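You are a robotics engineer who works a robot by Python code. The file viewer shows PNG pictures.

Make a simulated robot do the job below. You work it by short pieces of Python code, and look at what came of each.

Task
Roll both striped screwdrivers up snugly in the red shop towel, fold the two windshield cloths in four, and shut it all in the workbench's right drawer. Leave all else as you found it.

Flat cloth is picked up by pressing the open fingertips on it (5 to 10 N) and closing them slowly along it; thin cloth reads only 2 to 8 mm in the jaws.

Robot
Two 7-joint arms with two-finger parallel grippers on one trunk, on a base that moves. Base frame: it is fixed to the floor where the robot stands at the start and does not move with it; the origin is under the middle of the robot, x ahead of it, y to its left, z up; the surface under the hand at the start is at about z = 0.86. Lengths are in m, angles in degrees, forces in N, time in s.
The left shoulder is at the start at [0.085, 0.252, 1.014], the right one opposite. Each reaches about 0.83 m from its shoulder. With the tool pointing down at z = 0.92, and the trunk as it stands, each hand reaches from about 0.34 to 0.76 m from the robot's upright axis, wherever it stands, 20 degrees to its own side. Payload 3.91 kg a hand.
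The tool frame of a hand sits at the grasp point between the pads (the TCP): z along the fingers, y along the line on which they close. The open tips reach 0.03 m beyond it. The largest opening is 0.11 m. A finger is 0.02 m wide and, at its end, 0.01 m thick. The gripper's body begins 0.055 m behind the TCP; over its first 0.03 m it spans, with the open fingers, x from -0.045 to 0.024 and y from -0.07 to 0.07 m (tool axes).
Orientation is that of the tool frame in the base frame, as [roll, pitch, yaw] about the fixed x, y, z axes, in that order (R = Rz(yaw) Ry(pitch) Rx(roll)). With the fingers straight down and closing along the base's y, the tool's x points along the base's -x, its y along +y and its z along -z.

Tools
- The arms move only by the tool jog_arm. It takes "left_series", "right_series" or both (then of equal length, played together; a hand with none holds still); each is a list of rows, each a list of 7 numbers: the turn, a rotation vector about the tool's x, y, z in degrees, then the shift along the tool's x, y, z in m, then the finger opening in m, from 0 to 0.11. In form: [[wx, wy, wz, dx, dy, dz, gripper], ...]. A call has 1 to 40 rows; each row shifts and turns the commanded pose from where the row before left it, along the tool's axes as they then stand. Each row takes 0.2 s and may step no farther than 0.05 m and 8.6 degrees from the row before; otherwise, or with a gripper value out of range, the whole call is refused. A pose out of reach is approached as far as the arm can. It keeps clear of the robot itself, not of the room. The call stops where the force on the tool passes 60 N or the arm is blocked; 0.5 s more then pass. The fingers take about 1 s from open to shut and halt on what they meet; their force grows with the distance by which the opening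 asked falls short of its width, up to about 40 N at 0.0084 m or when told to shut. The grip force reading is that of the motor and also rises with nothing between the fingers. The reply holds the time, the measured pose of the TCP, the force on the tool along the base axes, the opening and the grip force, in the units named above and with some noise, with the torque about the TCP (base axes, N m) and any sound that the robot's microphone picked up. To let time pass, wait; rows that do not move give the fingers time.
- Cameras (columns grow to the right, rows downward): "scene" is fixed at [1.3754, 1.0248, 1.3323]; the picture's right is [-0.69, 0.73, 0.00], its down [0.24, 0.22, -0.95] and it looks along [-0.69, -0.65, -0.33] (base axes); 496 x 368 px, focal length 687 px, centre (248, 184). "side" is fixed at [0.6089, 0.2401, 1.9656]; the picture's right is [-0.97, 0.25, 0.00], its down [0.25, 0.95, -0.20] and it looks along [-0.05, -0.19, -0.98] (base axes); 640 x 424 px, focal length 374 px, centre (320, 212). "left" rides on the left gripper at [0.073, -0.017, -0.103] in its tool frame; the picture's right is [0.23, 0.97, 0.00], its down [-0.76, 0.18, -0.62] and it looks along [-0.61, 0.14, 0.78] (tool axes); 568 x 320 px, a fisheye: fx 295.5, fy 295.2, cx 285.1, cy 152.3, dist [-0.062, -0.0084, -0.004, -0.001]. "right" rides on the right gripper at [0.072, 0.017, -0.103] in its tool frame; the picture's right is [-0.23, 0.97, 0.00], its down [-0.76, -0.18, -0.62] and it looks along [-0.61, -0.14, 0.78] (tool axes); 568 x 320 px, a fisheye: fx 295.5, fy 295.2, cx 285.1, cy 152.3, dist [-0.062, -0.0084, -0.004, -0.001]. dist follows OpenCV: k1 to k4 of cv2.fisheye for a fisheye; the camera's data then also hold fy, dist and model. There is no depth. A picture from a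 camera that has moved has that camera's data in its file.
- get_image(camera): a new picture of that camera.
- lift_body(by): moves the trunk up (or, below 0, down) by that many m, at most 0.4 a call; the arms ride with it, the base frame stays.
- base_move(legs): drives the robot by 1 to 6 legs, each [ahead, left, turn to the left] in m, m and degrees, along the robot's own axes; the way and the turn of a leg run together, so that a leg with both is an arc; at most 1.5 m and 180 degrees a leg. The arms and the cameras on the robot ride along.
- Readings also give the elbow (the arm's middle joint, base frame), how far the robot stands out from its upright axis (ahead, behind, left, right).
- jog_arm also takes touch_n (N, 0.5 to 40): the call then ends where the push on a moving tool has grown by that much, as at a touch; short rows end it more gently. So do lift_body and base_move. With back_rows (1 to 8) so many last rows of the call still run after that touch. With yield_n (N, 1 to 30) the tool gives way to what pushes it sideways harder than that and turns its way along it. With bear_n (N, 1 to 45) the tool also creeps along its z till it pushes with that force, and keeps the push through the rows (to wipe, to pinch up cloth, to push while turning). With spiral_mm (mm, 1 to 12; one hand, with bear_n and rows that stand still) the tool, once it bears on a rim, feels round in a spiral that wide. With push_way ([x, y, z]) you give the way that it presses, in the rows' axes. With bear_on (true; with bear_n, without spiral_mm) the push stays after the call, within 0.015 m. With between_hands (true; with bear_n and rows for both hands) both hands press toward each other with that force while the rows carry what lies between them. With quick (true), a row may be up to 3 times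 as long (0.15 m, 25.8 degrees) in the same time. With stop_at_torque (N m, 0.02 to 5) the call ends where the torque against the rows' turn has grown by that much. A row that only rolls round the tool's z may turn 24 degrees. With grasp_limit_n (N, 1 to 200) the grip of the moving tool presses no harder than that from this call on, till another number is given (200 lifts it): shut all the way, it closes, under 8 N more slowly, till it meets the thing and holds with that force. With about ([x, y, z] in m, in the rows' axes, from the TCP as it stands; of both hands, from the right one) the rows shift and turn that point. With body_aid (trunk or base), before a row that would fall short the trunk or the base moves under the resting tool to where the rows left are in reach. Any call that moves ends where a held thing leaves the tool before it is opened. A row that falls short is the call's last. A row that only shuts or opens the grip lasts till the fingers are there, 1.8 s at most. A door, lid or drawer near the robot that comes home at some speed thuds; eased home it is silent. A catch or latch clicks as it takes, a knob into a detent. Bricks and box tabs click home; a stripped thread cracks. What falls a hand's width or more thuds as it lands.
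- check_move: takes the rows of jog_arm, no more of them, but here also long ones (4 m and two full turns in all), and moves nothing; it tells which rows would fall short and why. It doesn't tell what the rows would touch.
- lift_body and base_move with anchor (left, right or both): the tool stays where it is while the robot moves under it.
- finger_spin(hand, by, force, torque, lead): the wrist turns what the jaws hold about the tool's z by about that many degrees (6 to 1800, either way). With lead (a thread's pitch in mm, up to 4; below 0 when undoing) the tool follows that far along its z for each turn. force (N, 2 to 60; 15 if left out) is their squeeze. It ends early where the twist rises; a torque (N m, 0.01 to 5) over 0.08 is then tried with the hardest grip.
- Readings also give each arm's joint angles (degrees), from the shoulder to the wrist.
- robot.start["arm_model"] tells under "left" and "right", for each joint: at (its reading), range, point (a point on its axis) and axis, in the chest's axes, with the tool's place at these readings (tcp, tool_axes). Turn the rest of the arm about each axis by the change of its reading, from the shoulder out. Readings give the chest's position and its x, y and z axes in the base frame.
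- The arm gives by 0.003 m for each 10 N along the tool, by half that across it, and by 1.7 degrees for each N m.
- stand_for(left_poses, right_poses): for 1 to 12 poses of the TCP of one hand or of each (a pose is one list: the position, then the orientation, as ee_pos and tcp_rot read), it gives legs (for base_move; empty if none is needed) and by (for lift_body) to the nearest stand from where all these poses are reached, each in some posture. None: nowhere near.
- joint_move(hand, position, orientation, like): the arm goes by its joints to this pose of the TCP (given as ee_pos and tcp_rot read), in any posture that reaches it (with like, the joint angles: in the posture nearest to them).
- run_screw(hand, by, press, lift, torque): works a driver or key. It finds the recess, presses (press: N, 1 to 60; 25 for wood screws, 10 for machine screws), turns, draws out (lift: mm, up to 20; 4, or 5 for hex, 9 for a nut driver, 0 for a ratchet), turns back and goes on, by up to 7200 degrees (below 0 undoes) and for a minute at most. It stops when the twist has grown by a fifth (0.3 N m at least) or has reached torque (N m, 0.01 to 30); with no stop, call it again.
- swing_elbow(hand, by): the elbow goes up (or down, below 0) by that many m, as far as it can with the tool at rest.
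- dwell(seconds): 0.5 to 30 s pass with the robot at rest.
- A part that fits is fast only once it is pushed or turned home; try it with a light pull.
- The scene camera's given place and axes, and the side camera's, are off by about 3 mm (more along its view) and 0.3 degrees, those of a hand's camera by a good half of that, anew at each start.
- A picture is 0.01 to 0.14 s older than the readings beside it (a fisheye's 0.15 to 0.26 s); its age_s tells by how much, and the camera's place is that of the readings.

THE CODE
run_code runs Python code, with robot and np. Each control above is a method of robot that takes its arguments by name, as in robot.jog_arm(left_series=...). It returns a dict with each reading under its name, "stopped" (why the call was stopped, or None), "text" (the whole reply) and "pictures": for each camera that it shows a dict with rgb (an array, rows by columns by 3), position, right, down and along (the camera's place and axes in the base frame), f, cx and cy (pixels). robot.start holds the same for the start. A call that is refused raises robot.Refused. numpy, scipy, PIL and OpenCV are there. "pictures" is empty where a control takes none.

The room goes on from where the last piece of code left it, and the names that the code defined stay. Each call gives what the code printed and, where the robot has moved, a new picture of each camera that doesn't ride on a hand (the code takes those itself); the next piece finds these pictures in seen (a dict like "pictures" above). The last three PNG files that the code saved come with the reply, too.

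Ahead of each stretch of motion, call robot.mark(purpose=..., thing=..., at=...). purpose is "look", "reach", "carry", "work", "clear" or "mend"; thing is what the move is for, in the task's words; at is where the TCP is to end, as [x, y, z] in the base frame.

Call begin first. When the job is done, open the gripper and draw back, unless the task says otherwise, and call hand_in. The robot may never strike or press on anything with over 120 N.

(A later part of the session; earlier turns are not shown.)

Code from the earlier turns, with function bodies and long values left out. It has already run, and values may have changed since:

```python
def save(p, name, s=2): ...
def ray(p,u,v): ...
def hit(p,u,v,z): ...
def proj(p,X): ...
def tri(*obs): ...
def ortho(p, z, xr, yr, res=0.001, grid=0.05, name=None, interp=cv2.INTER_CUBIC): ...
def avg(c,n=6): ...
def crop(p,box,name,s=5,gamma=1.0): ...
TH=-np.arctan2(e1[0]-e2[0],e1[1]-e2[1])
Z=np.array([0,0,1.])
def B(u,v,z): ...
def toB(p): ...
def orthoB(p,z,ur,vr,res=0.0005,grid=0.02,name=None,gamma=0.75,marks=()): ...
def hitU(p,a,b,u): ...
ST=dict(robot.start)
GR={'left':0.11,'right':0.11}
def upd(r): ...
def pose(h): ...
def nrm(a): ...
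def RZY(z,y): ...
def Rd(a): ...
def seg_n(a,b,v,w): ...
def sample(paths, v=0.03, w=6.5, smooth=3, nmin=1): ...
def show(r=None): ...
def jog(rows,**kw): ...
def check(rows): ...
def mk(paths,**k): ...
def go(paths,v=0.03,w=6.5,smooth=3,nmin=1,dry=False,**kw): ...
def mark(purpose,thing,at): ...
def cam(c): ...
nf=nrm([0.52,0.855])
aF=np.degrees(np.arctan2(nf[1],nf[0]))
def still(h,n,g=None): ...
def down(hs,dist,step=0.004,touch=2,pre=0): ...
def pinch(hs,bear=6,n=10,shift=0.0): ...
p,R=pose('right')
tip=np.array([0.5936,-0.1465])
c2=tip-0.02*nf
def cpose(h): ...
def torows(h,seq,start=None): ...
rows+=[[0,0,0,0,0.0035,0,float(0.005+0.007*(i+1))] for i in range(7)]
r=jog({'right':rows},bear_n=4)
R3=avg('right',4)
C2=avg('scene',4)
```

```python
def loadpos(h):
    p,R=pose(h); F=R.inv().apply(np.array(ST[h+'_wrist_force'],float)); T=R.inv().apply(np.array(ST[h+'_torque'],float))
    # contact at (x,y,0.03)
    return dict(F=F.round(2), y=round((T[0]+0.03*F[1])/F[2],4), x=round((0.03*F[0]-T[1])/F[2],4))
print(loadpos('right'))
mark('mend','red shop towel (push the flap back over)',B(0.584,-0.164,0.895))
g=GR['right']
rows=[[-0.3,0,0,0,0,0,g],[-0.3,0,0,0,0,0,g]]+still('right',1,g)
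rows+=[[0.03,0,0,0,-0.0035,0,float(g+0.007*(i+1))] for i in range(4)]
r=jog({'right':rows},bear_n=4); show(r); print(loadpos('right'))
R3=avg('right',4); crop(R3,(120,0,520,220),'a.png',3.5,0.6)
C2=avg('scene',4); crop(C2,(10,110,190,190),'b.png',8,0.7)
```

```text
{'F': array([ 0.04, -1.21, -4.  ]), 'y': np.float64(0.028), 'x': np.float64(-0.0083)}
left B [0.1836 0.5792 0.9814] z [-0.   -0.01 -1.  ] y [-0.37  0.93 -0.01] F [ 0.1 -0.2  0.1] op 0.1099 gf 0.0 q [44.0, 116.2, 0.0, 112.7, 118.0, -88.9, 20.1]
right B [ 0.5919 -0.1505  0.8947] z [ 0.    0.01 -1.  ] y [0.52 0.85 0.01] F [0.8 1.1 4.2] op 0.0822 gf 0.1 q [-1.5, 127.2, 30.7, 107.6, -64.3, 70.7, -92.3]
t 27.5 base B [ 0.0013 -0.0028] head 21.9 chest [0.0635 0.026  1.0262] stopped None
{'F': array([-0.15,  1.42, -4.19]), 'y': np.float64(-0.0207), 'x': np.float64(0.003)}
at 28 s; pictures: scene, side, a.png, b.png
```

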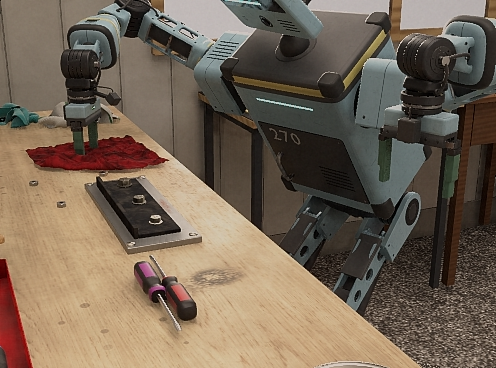

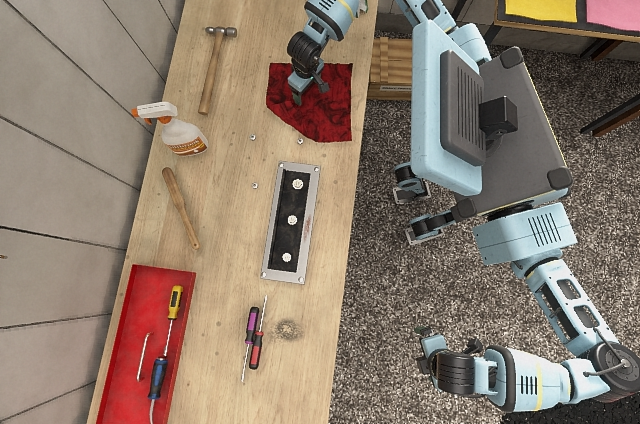

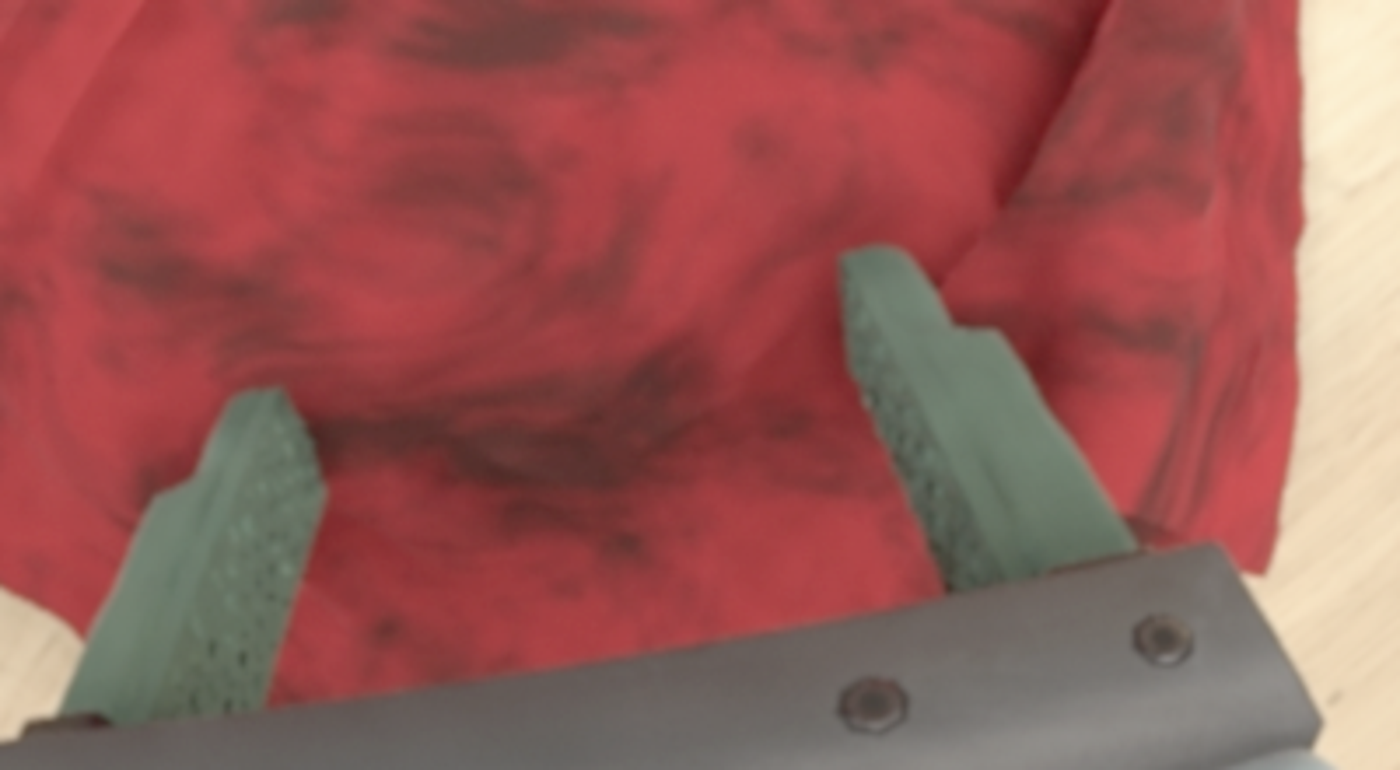

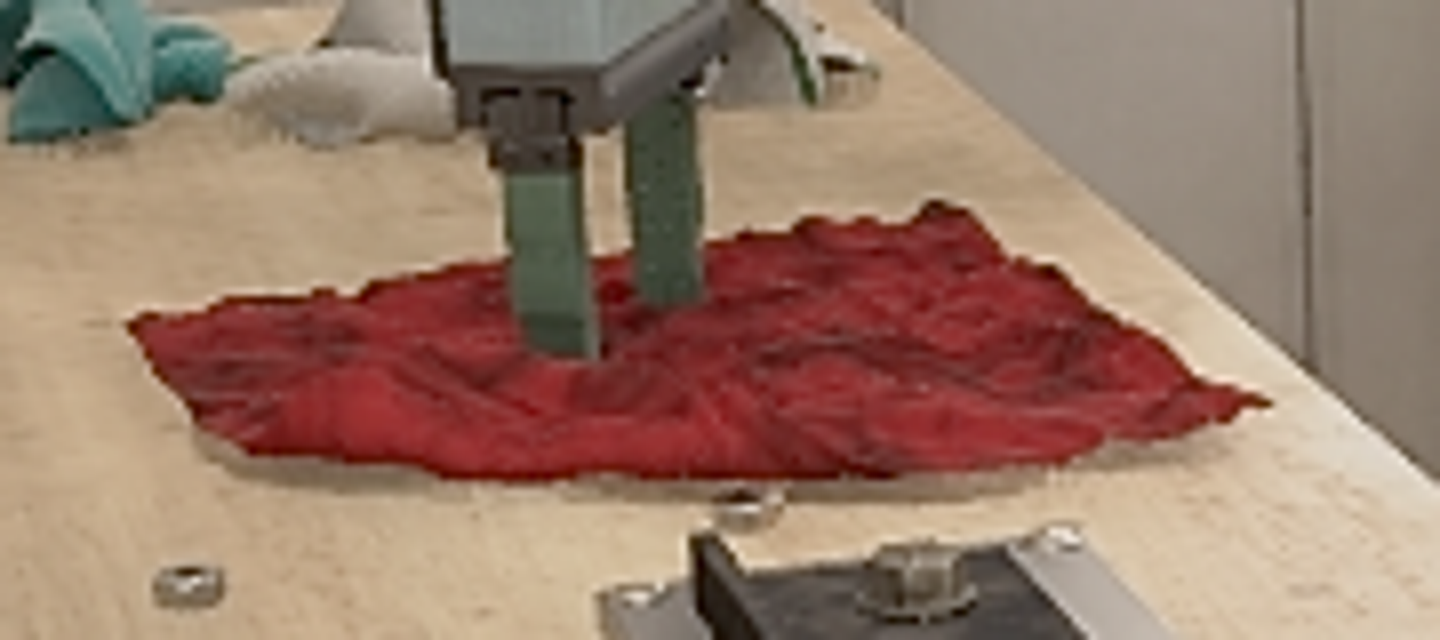

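```python
g=GR['right']
rows=[[0,0,0,0,-0.0035,0,float(min(0.11,g+0.007*(i+1)))] for i in range(4)]
r=jog({'right':rows},bear_n=4); show(r); print(loadpos('right'))
R3=avg('right',4); crop(R3,(120,0,568,240),'a.png',3.2,0.6)
C2=avg('scene',4); crop(C2,(10,110,190,190),'b.png',8,0.7)
S2=avg('side',3); orthoB(S2,0.868,(0.38,0.78),(-0.34,0.10),0.0004,0.02,'c.png');
```

```text
left B [0.1836 0.5793 0.9814] z [-0.   -0.01 -1.  ] y [-0.37  0.93 -0.01] F [-0.  -0.2  0.2] op 0.1099 gf 0.0 q [44.0, 116.2, 0.0, 112.7, 118.0, -88.9, 20.1]
right B [ 0.5846 -0.163   0.8946] z [ 0.    0.01 -1.  ] y [0.52 0.85 0.01] F [0.7 1.  4. ] op 0.1096 gf 0.0 q [0.8, 124.8, 29.2, 109.6, -65.5, 71.6, -92.3]
t 28.9 base B [ 0.0013 -0.0028] head 21.9 chest [0.0633 0.0261 1.0262] stopped None
{'F': array([-0.03,  1.25, -3.99]), 'y': np.float64(-0.0305), 'x': np.float64(-0.0028)}
at 29 s; pictures: scene, side, a.png, b.png, c.png
```

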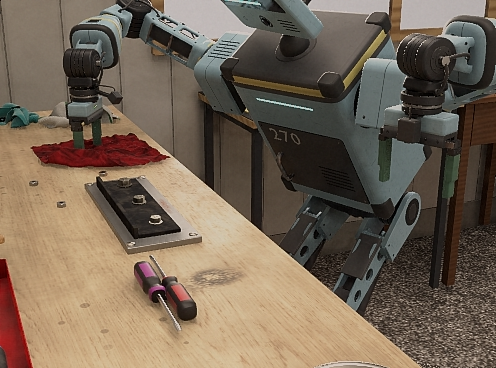

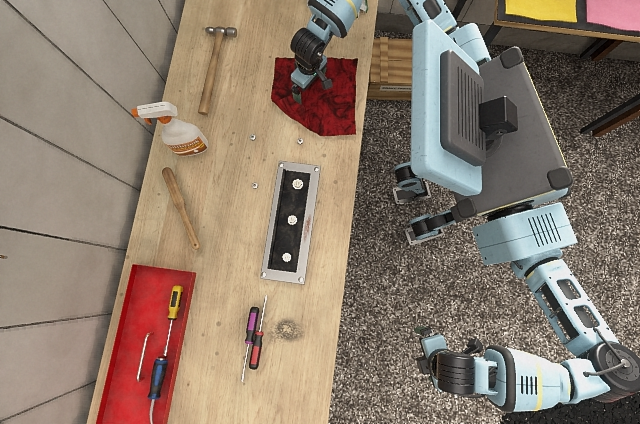

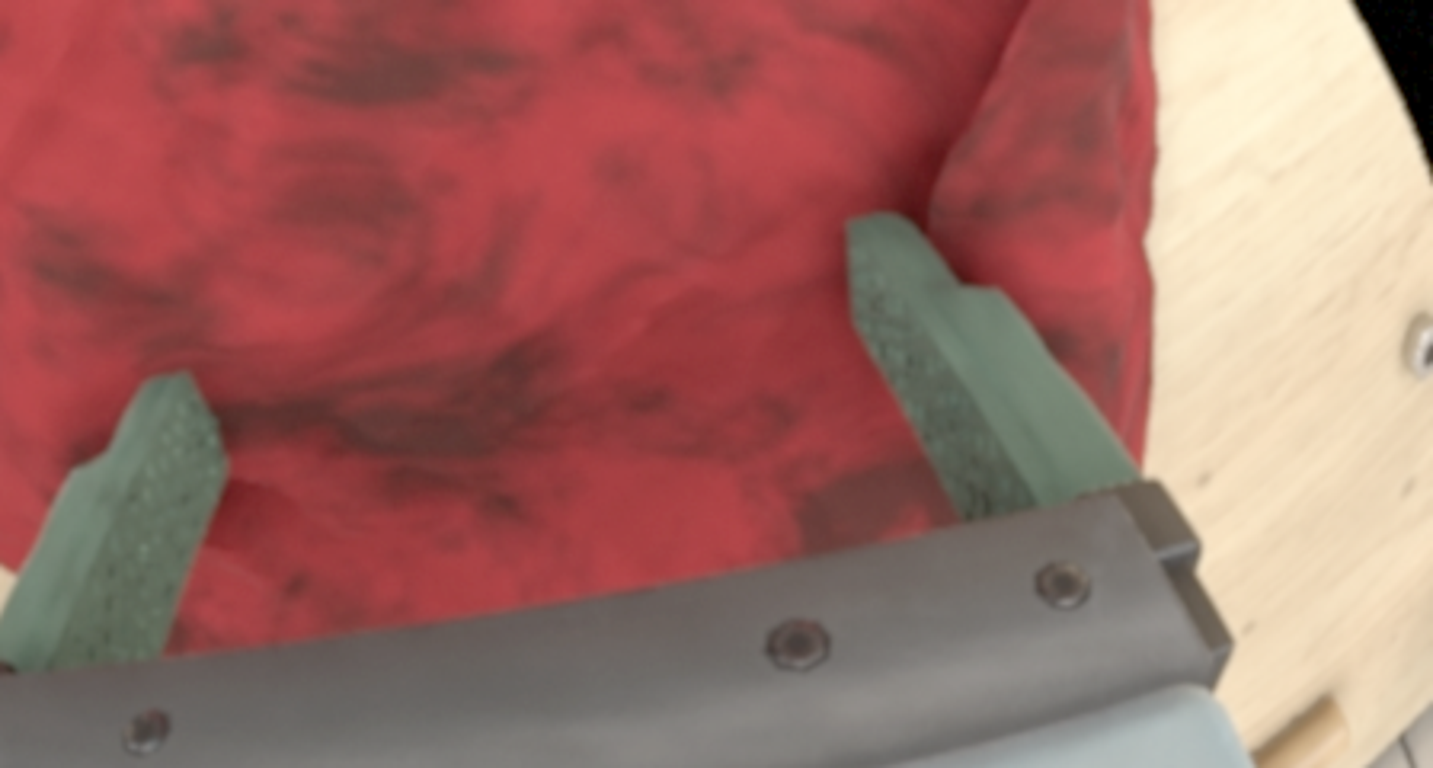

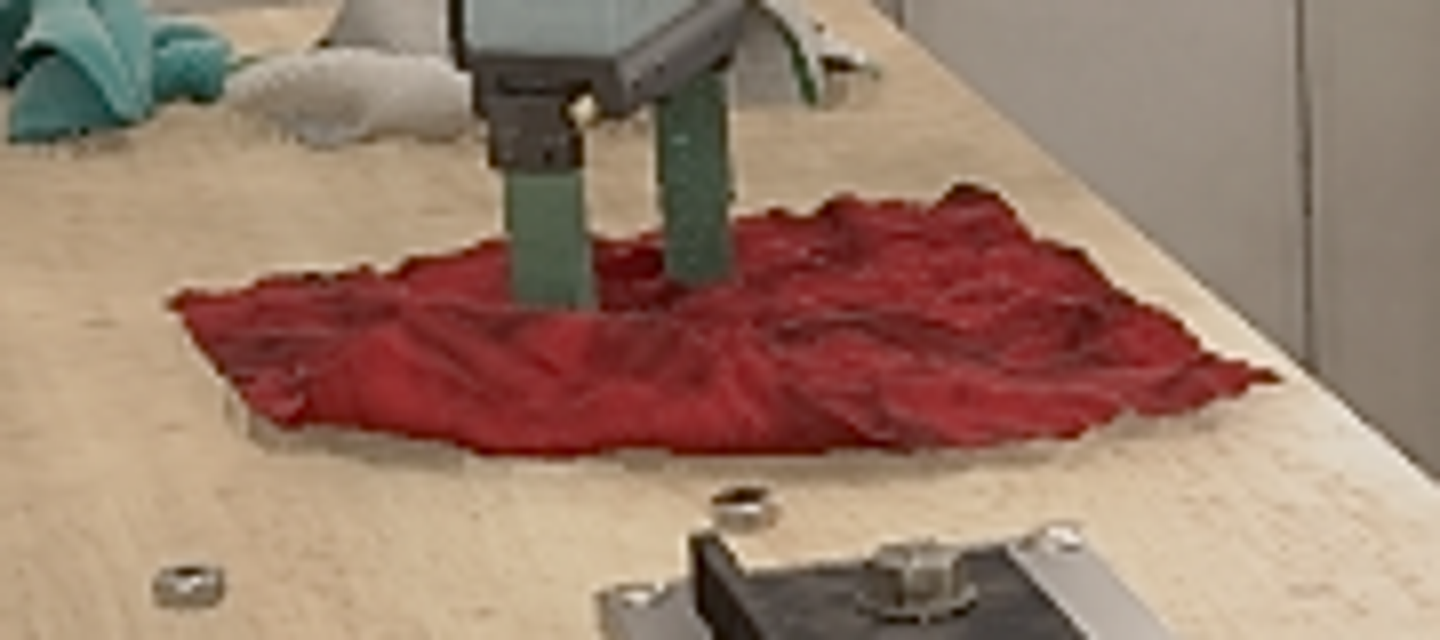

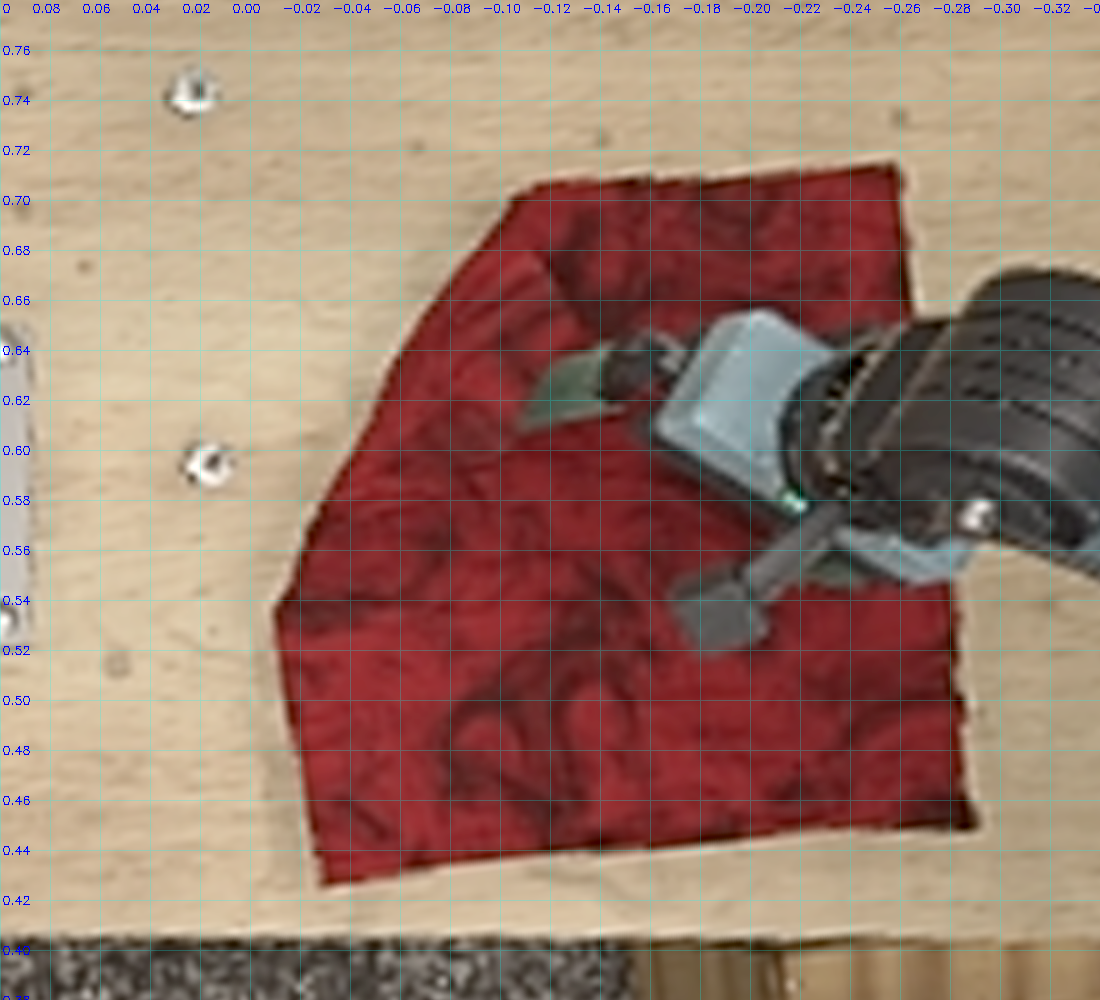

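```python
p,R=pose('right'); n3=B(nf[0],nf[1],0)
mark('work','red shop towel (push the flap back over)',p+0.075*n3+0.008*Z)
r=go({'right':[(p+0.0015*Z,R,0.11),(p+0.0015*Z+0.01*n3,R,0.11),(p+0.05*n3+0.003*Z,R,0.11),(p+0.075*n3+0.008*Z,R,0.11)]},v=[0.001,0.008,0.01,0.01],smooth=2)
R3=avg('right',4); crop(R3,(120,0,568,240),'a.png',3.2,0.6)
C2=avg('scene',4); crop(C2,(0,110,190,190),'b.png',8,0.7)
S2=avg('side',3); orthoB(S2,0.868,(0.38,0.78),(-0.34,0.10),0.0004,0.02,'c.png');
```

```text
left B [0.1838 0.579  0.9815] z [-0.   -0.01 -1.  ] y [-0.37  0.93 -0.01] F [ 0.2 -0.1  0.2] op 0.1099 gf 0.1 q [44.0, 116.2, 0.0, 112.7, 118.0, -88.9, 20.1]
right B [ 0.6231 -0.0996  0.9018] z [-0.    0.01 -1.  ] y [0.52 0.86 0.01] F [0.  0.2 0. ] op 0.1099 gf 0.1 q [-9.0, 136.8, 36.0, 97.5, -58.7, 69.8, -93.8]
t 31.5 base B [ 0.0013 -0.0028] head 21.9 chest [0.0635 0.0258 1.0262] stopped None
at 31 s; pictures: scene, side, a.png, b.png, c.png
```

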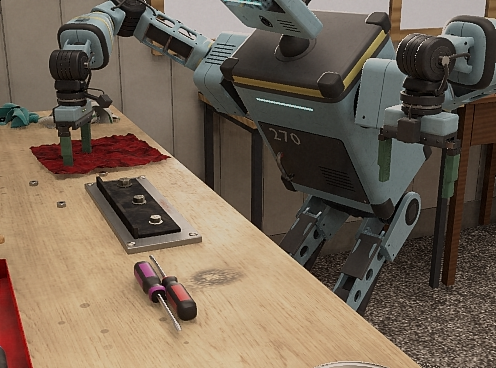

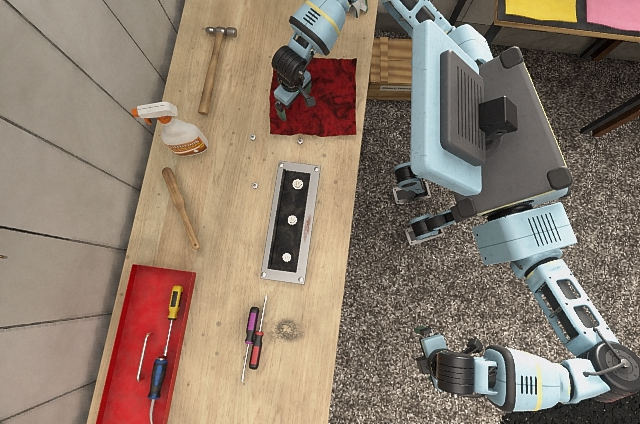

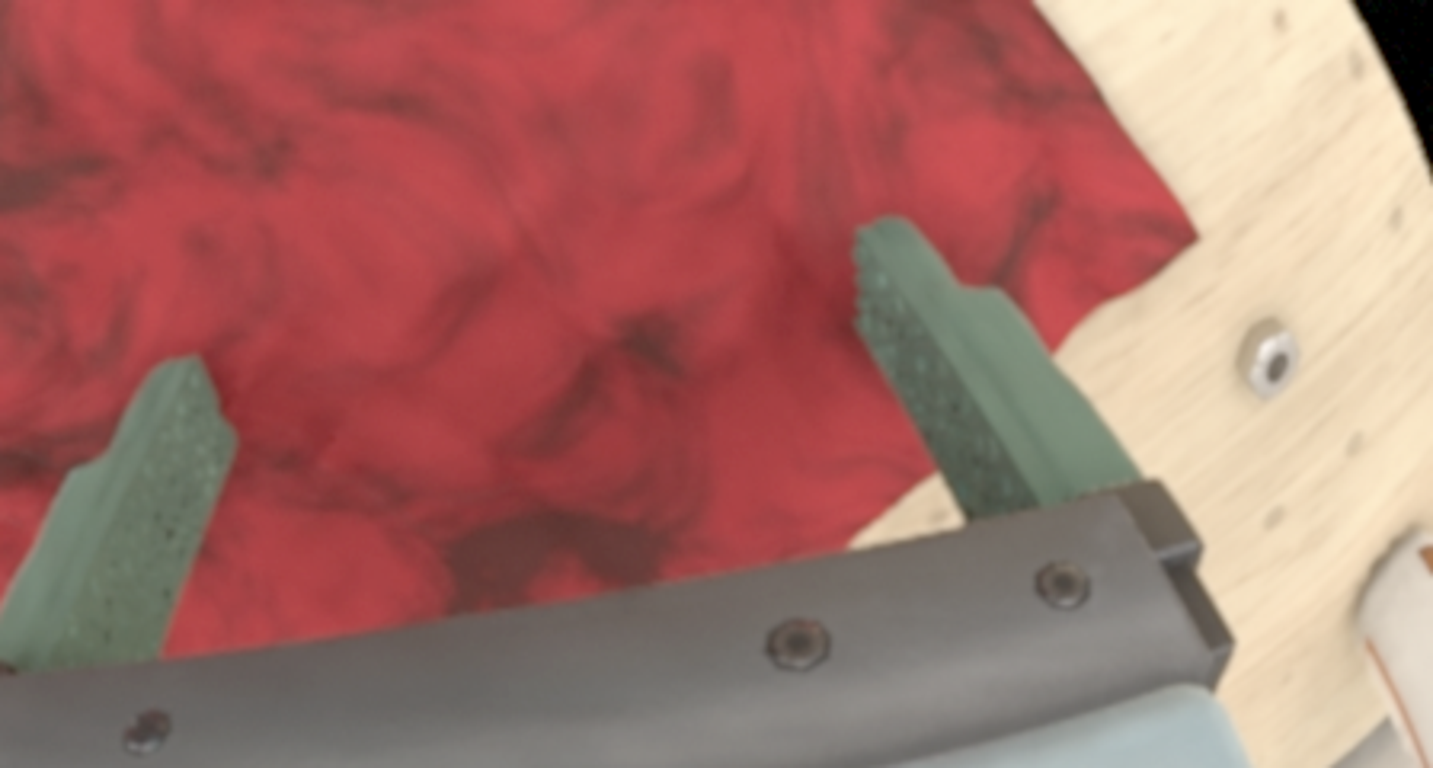

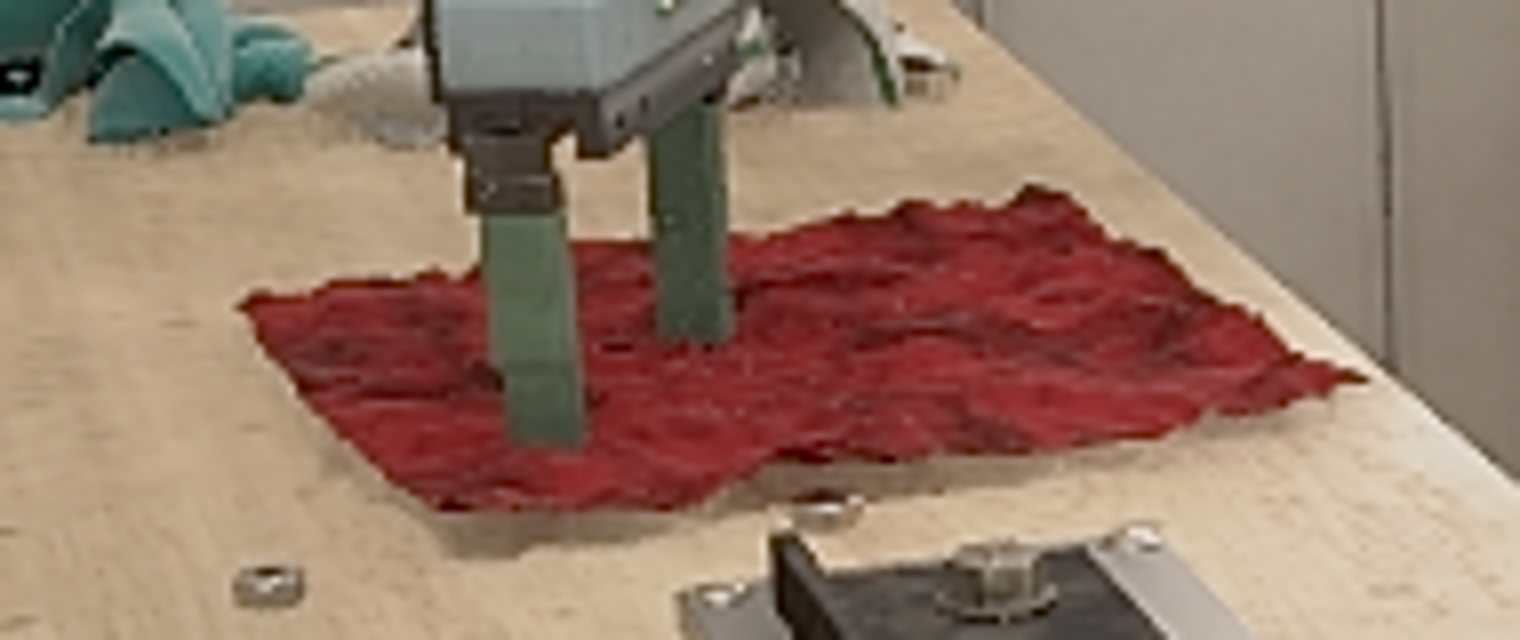

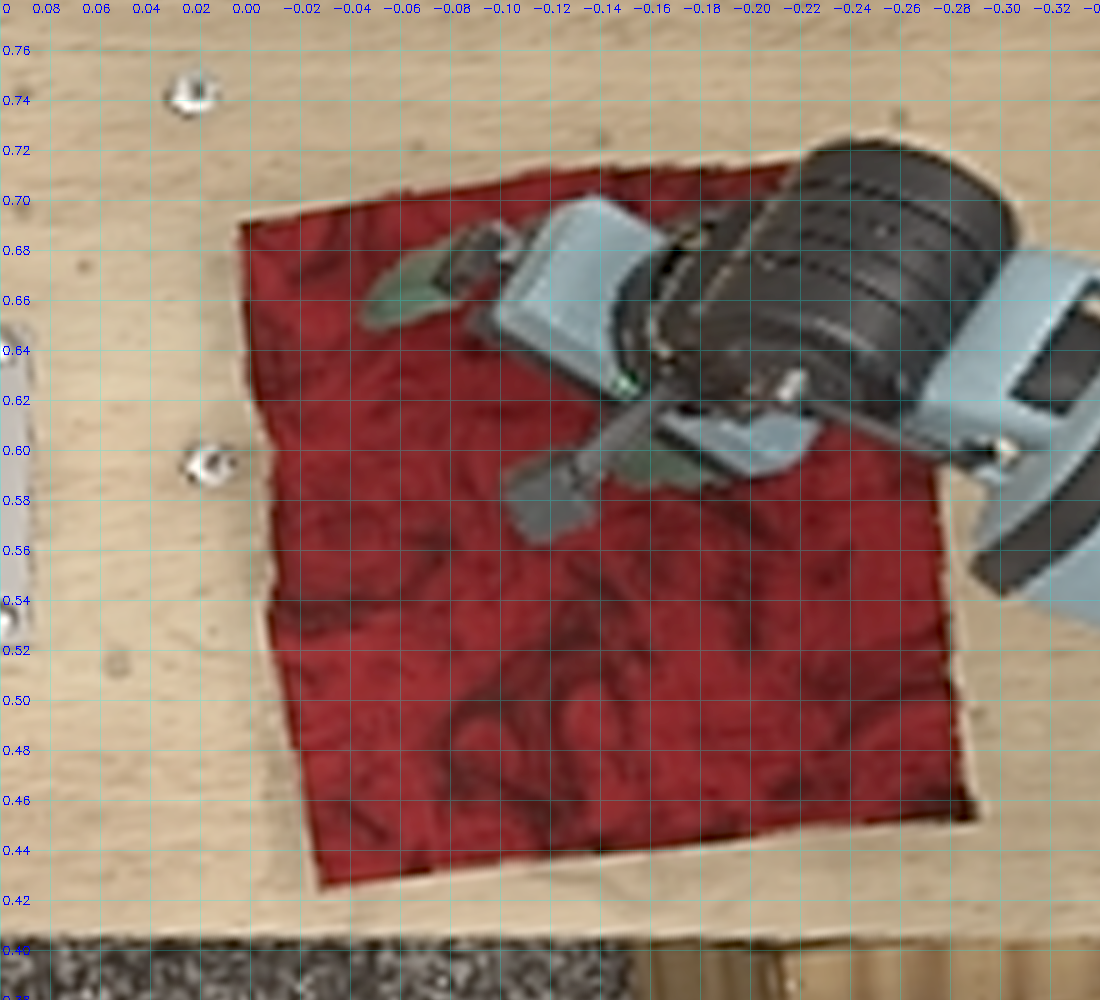

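```python
def eul(R): return [float(x) for x in R.as_euler('xyz',degrees=True)]
def P6(p,R): return [float(x) for x in p]+eul(R)
p,R=pose('right')
tg=np.array([0.43,-0.26,1.0])
mark('clear','red shop towel',tg)
r=go({'right':[(p+0.04*Z,Rd(aF-5),0.10),(tg,Rd(25),0.045)]})
print(robot.stand_for(left_poses=[P6(B(0.64,0.611,0.897),Rd(-1)),P6(B(0.64,0.611,0.98),Rd(-1))]))
S2=avg('side',4); orthoB(S2,0.866,(0.38,0.78),(-0.34,0.10),0.0004,0.02,'c.png');
```

```text
left B [0.1839 0.5791 0.9813] z [-0.   -0.01 -1.  ] y [-0.37  0.93 -0.01] F [0.  0.  0.3] op 0.1099 gf 0.0 q [43.9, 116.2, 0.0, 112.8, 118.0, -88.8, 20.1]
right B [ 0.497  -0.0791  1.0001] z [ 0. -0. -1.] y [0.91 0.42 0.  ] F [ 0.1 -0.2 -0.4] op 0.0452 gf 0.1 q [10.8, 135.9, 39.9, 116.8, -50.3, 77.7, -44.9]
t 33.8 base B [ 0.0013 -0.0028] head 21.9 chest [0.0635 0.0258 1.0267] stopped None
{'stopped': None, 'text': 'legs: [[0.225, 0.0, 0.0], [0.0, 0.0, -15.0]]\nby: 0.0', 'legs': [[0.225, 0.0, 0.0], [0.0, 0.0, -15.0]], 'by': 0.0, 'pictures': {}}
at 34 s; pictures: scene, side, c.png
```

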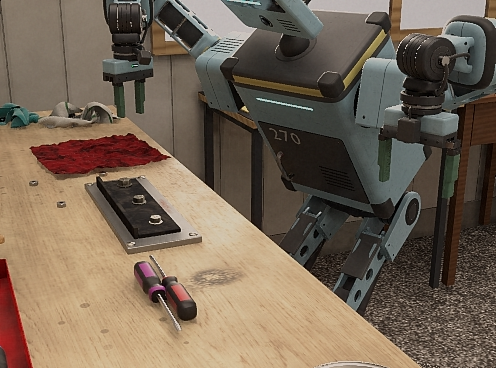

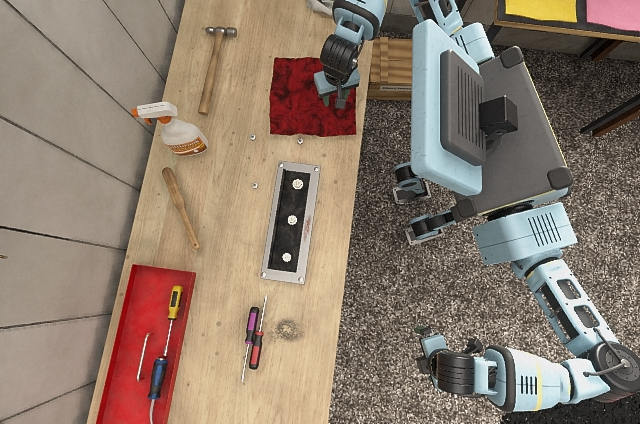

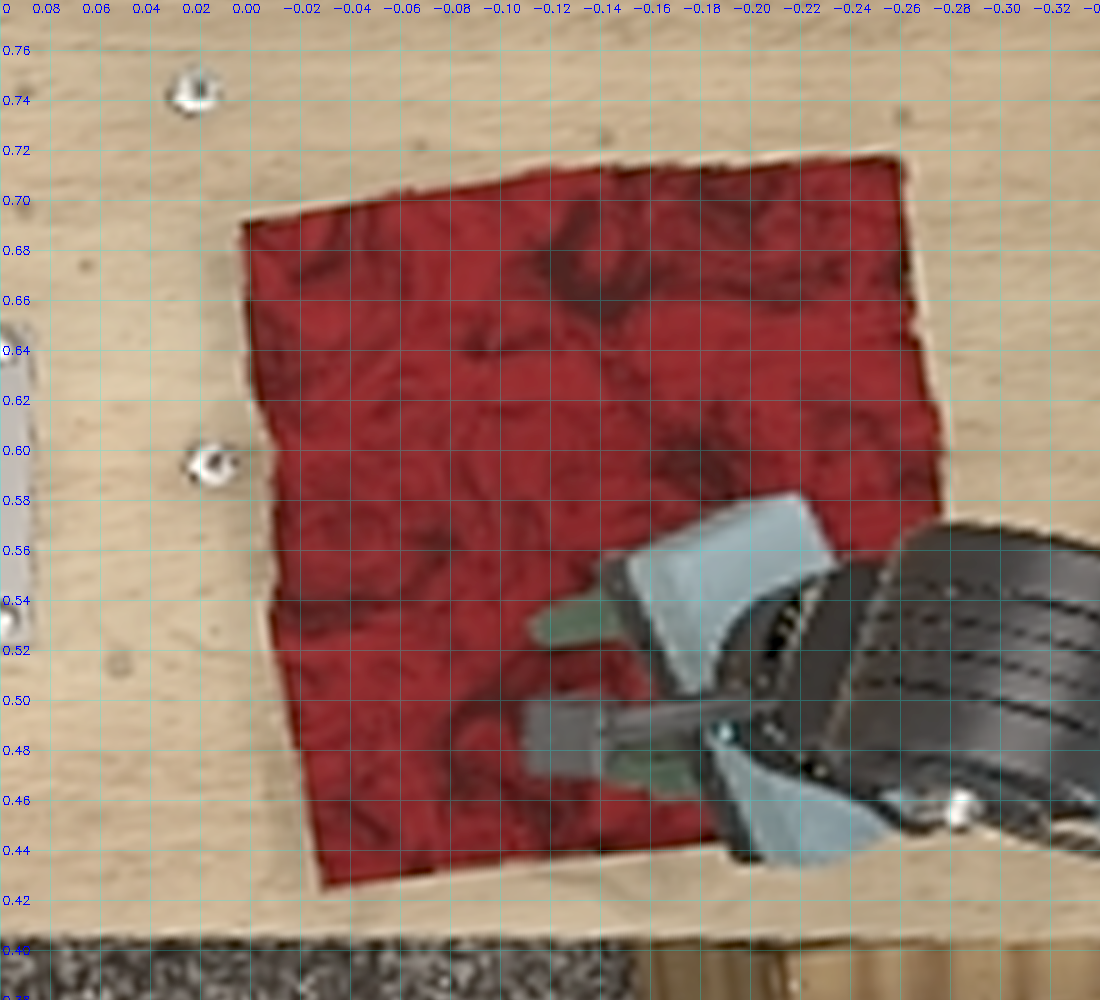

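```python
def baseB():
    x,y,a=ST['robot x, y, heading']; b=toB(np.array([x,y,0.])); return np.array([b[0],b[1],a-np.degrees(TH)])
def leg(fr,to):
    d=np.array(to[:2])-np.array(fr[:2]); th=np.radians(to[2]-fr[2]); m=np.radians(fr[2])+th/2
    s=np.sinc(th/2/np.pi); c_,s_=np.cos(m),np.sin(m)
    return [float((c_*d[0]+s_*d[1])/s),float((-s_*d[0]+c_*d[1])/s),float(np.degrees(th))]
def drive(*pts,**kw):
    fr=baseB(); legs=[]
    for t in pts: legs.append(leg(fr,t)); fr=np.array(t,float)
    print('legs',np.round(legs,3))
    r=upd(robot.base_move(legs=legs,**kw)); show(r); return r
mark('reach','both striped screwdrivers',B(0.64,0.611,0.897))
r=drive((0.05,0.24,5))
L1=avg('left',3); save(L1,'a.png',2.5); R1=avg('right',3); save(R1,'b.png',2.5)
```

```text
legs [[  0.104   0.226 -16.947]]
left B [0.3986 0.7392 0.9813] z [-0.01 -0.01 -1.  ] y [-0.08  1.   -0.01] F [ 0.1 -0.2  0.4] op 0.1099 gf 0.0 q [43.9, 116.2, 0.0, 112.8, 118.0, -88.8, 20.1]
right B [0.5013 0.0178 1.0004] z [ 0. -0. -1.] y [0.99 0.13 0.  ] F [ 0.   0.  -0.2] op 0.0452 gf 0.0 q [10.9, 135.8, 39.9, 116.9, -50.2, 77.7, -44.9]
t 36.6 base B [0.0464 0.2414] head 4.8 chest [0.119  0.2467 1.0267] stopped None
at 37 s; pictures: scene, side, a.png, b.png
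```

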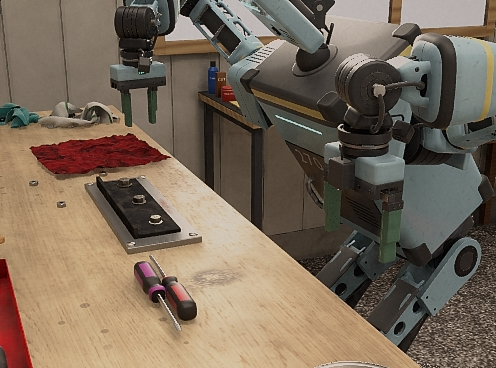

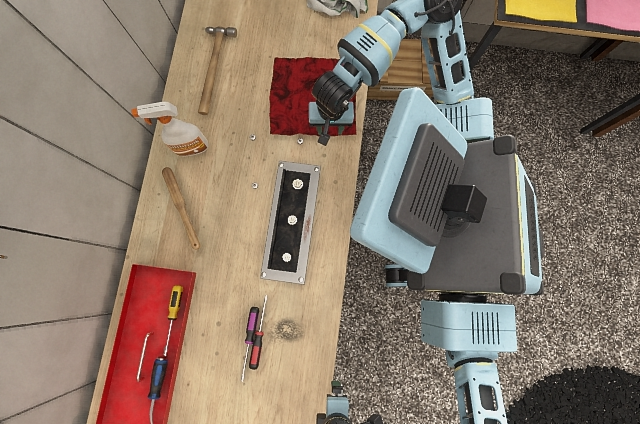

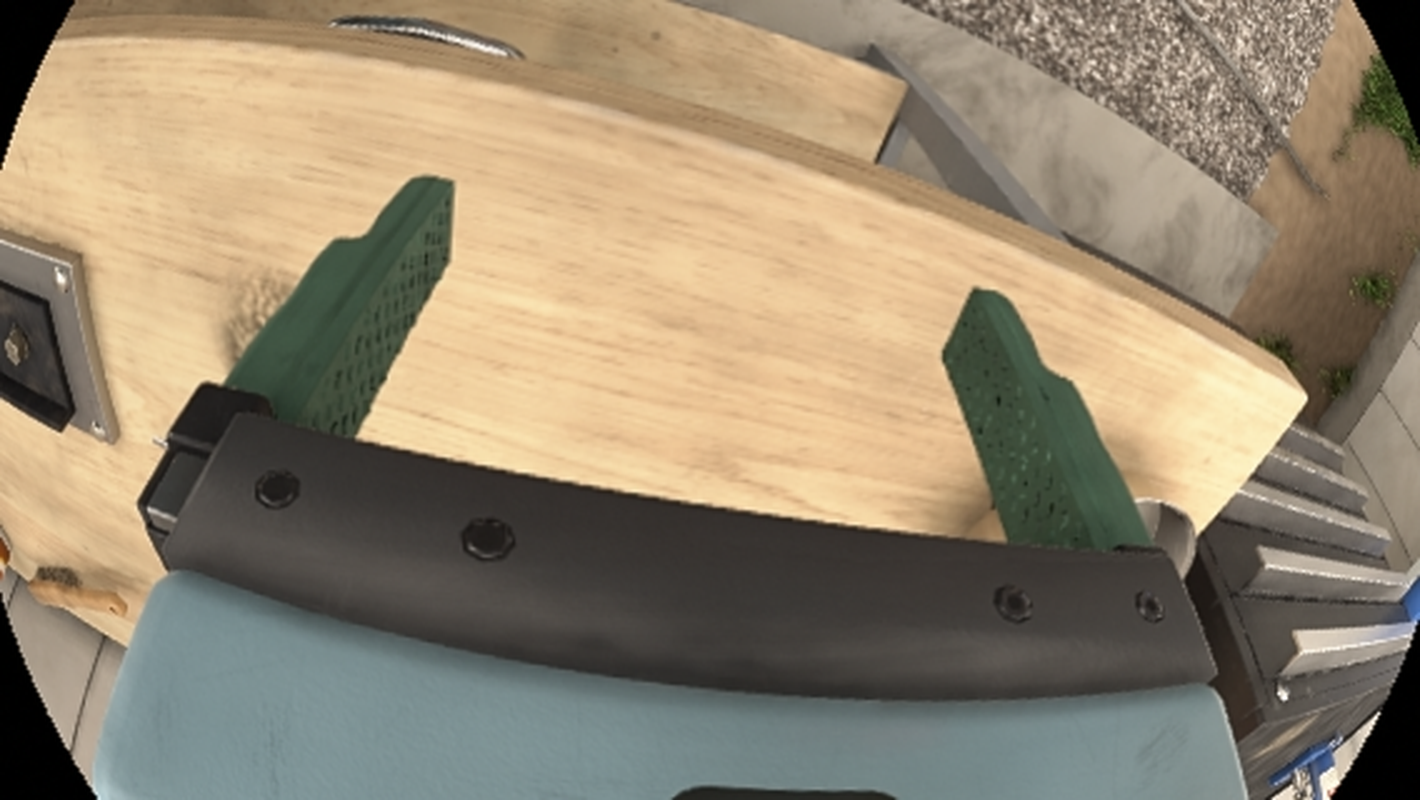

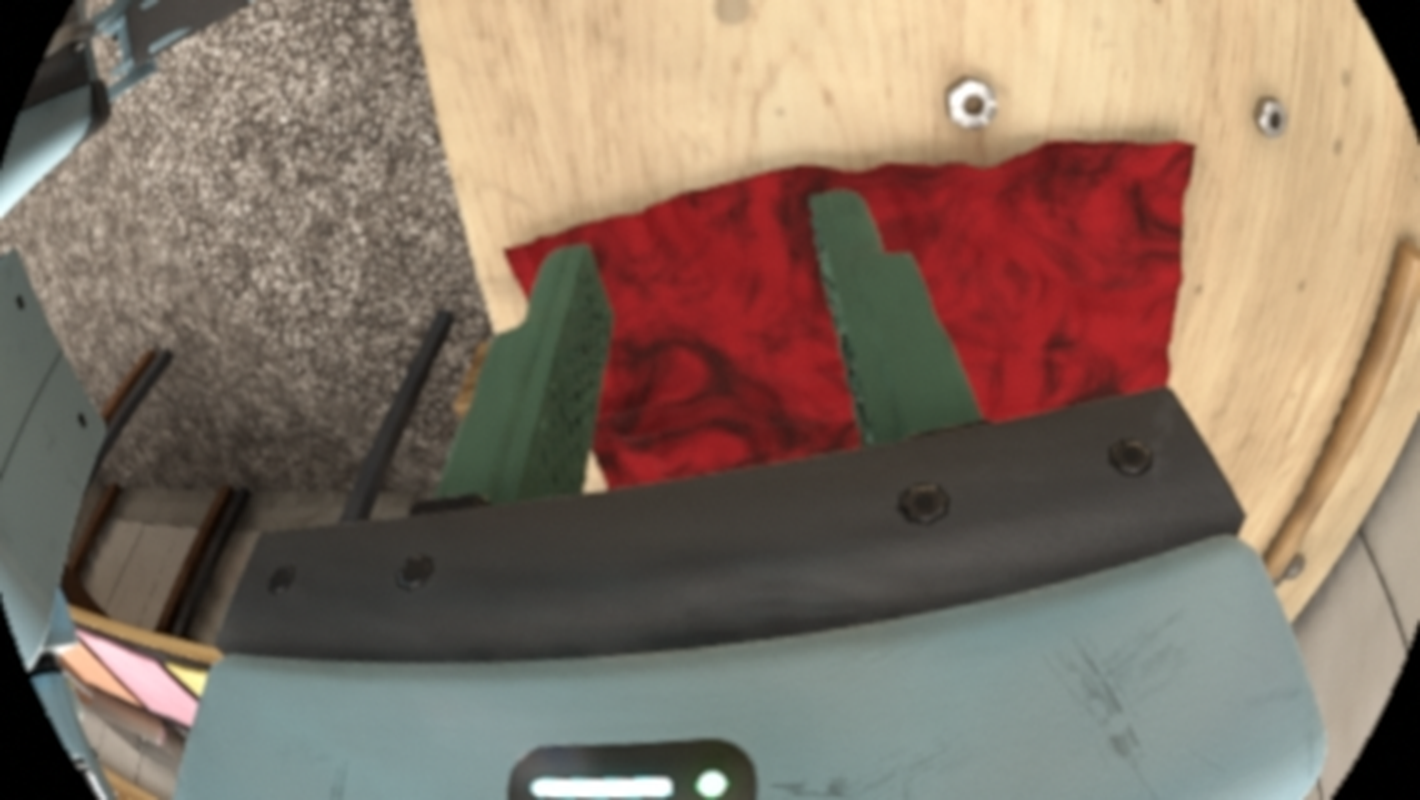

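```python
R1=avg('right',8); crop(R1,(0,190,140,320),'a.png',9,0.7)
C2=avg('scene',8); crop(C2,(140,0,340,140),'b.png',7,0.7)
S2=avg('side',6); crop(S2,(340,0,640,130),'c.png',5,0.7)
```

```text
at 37 s; pictures: a.png, b.png, c.png
```

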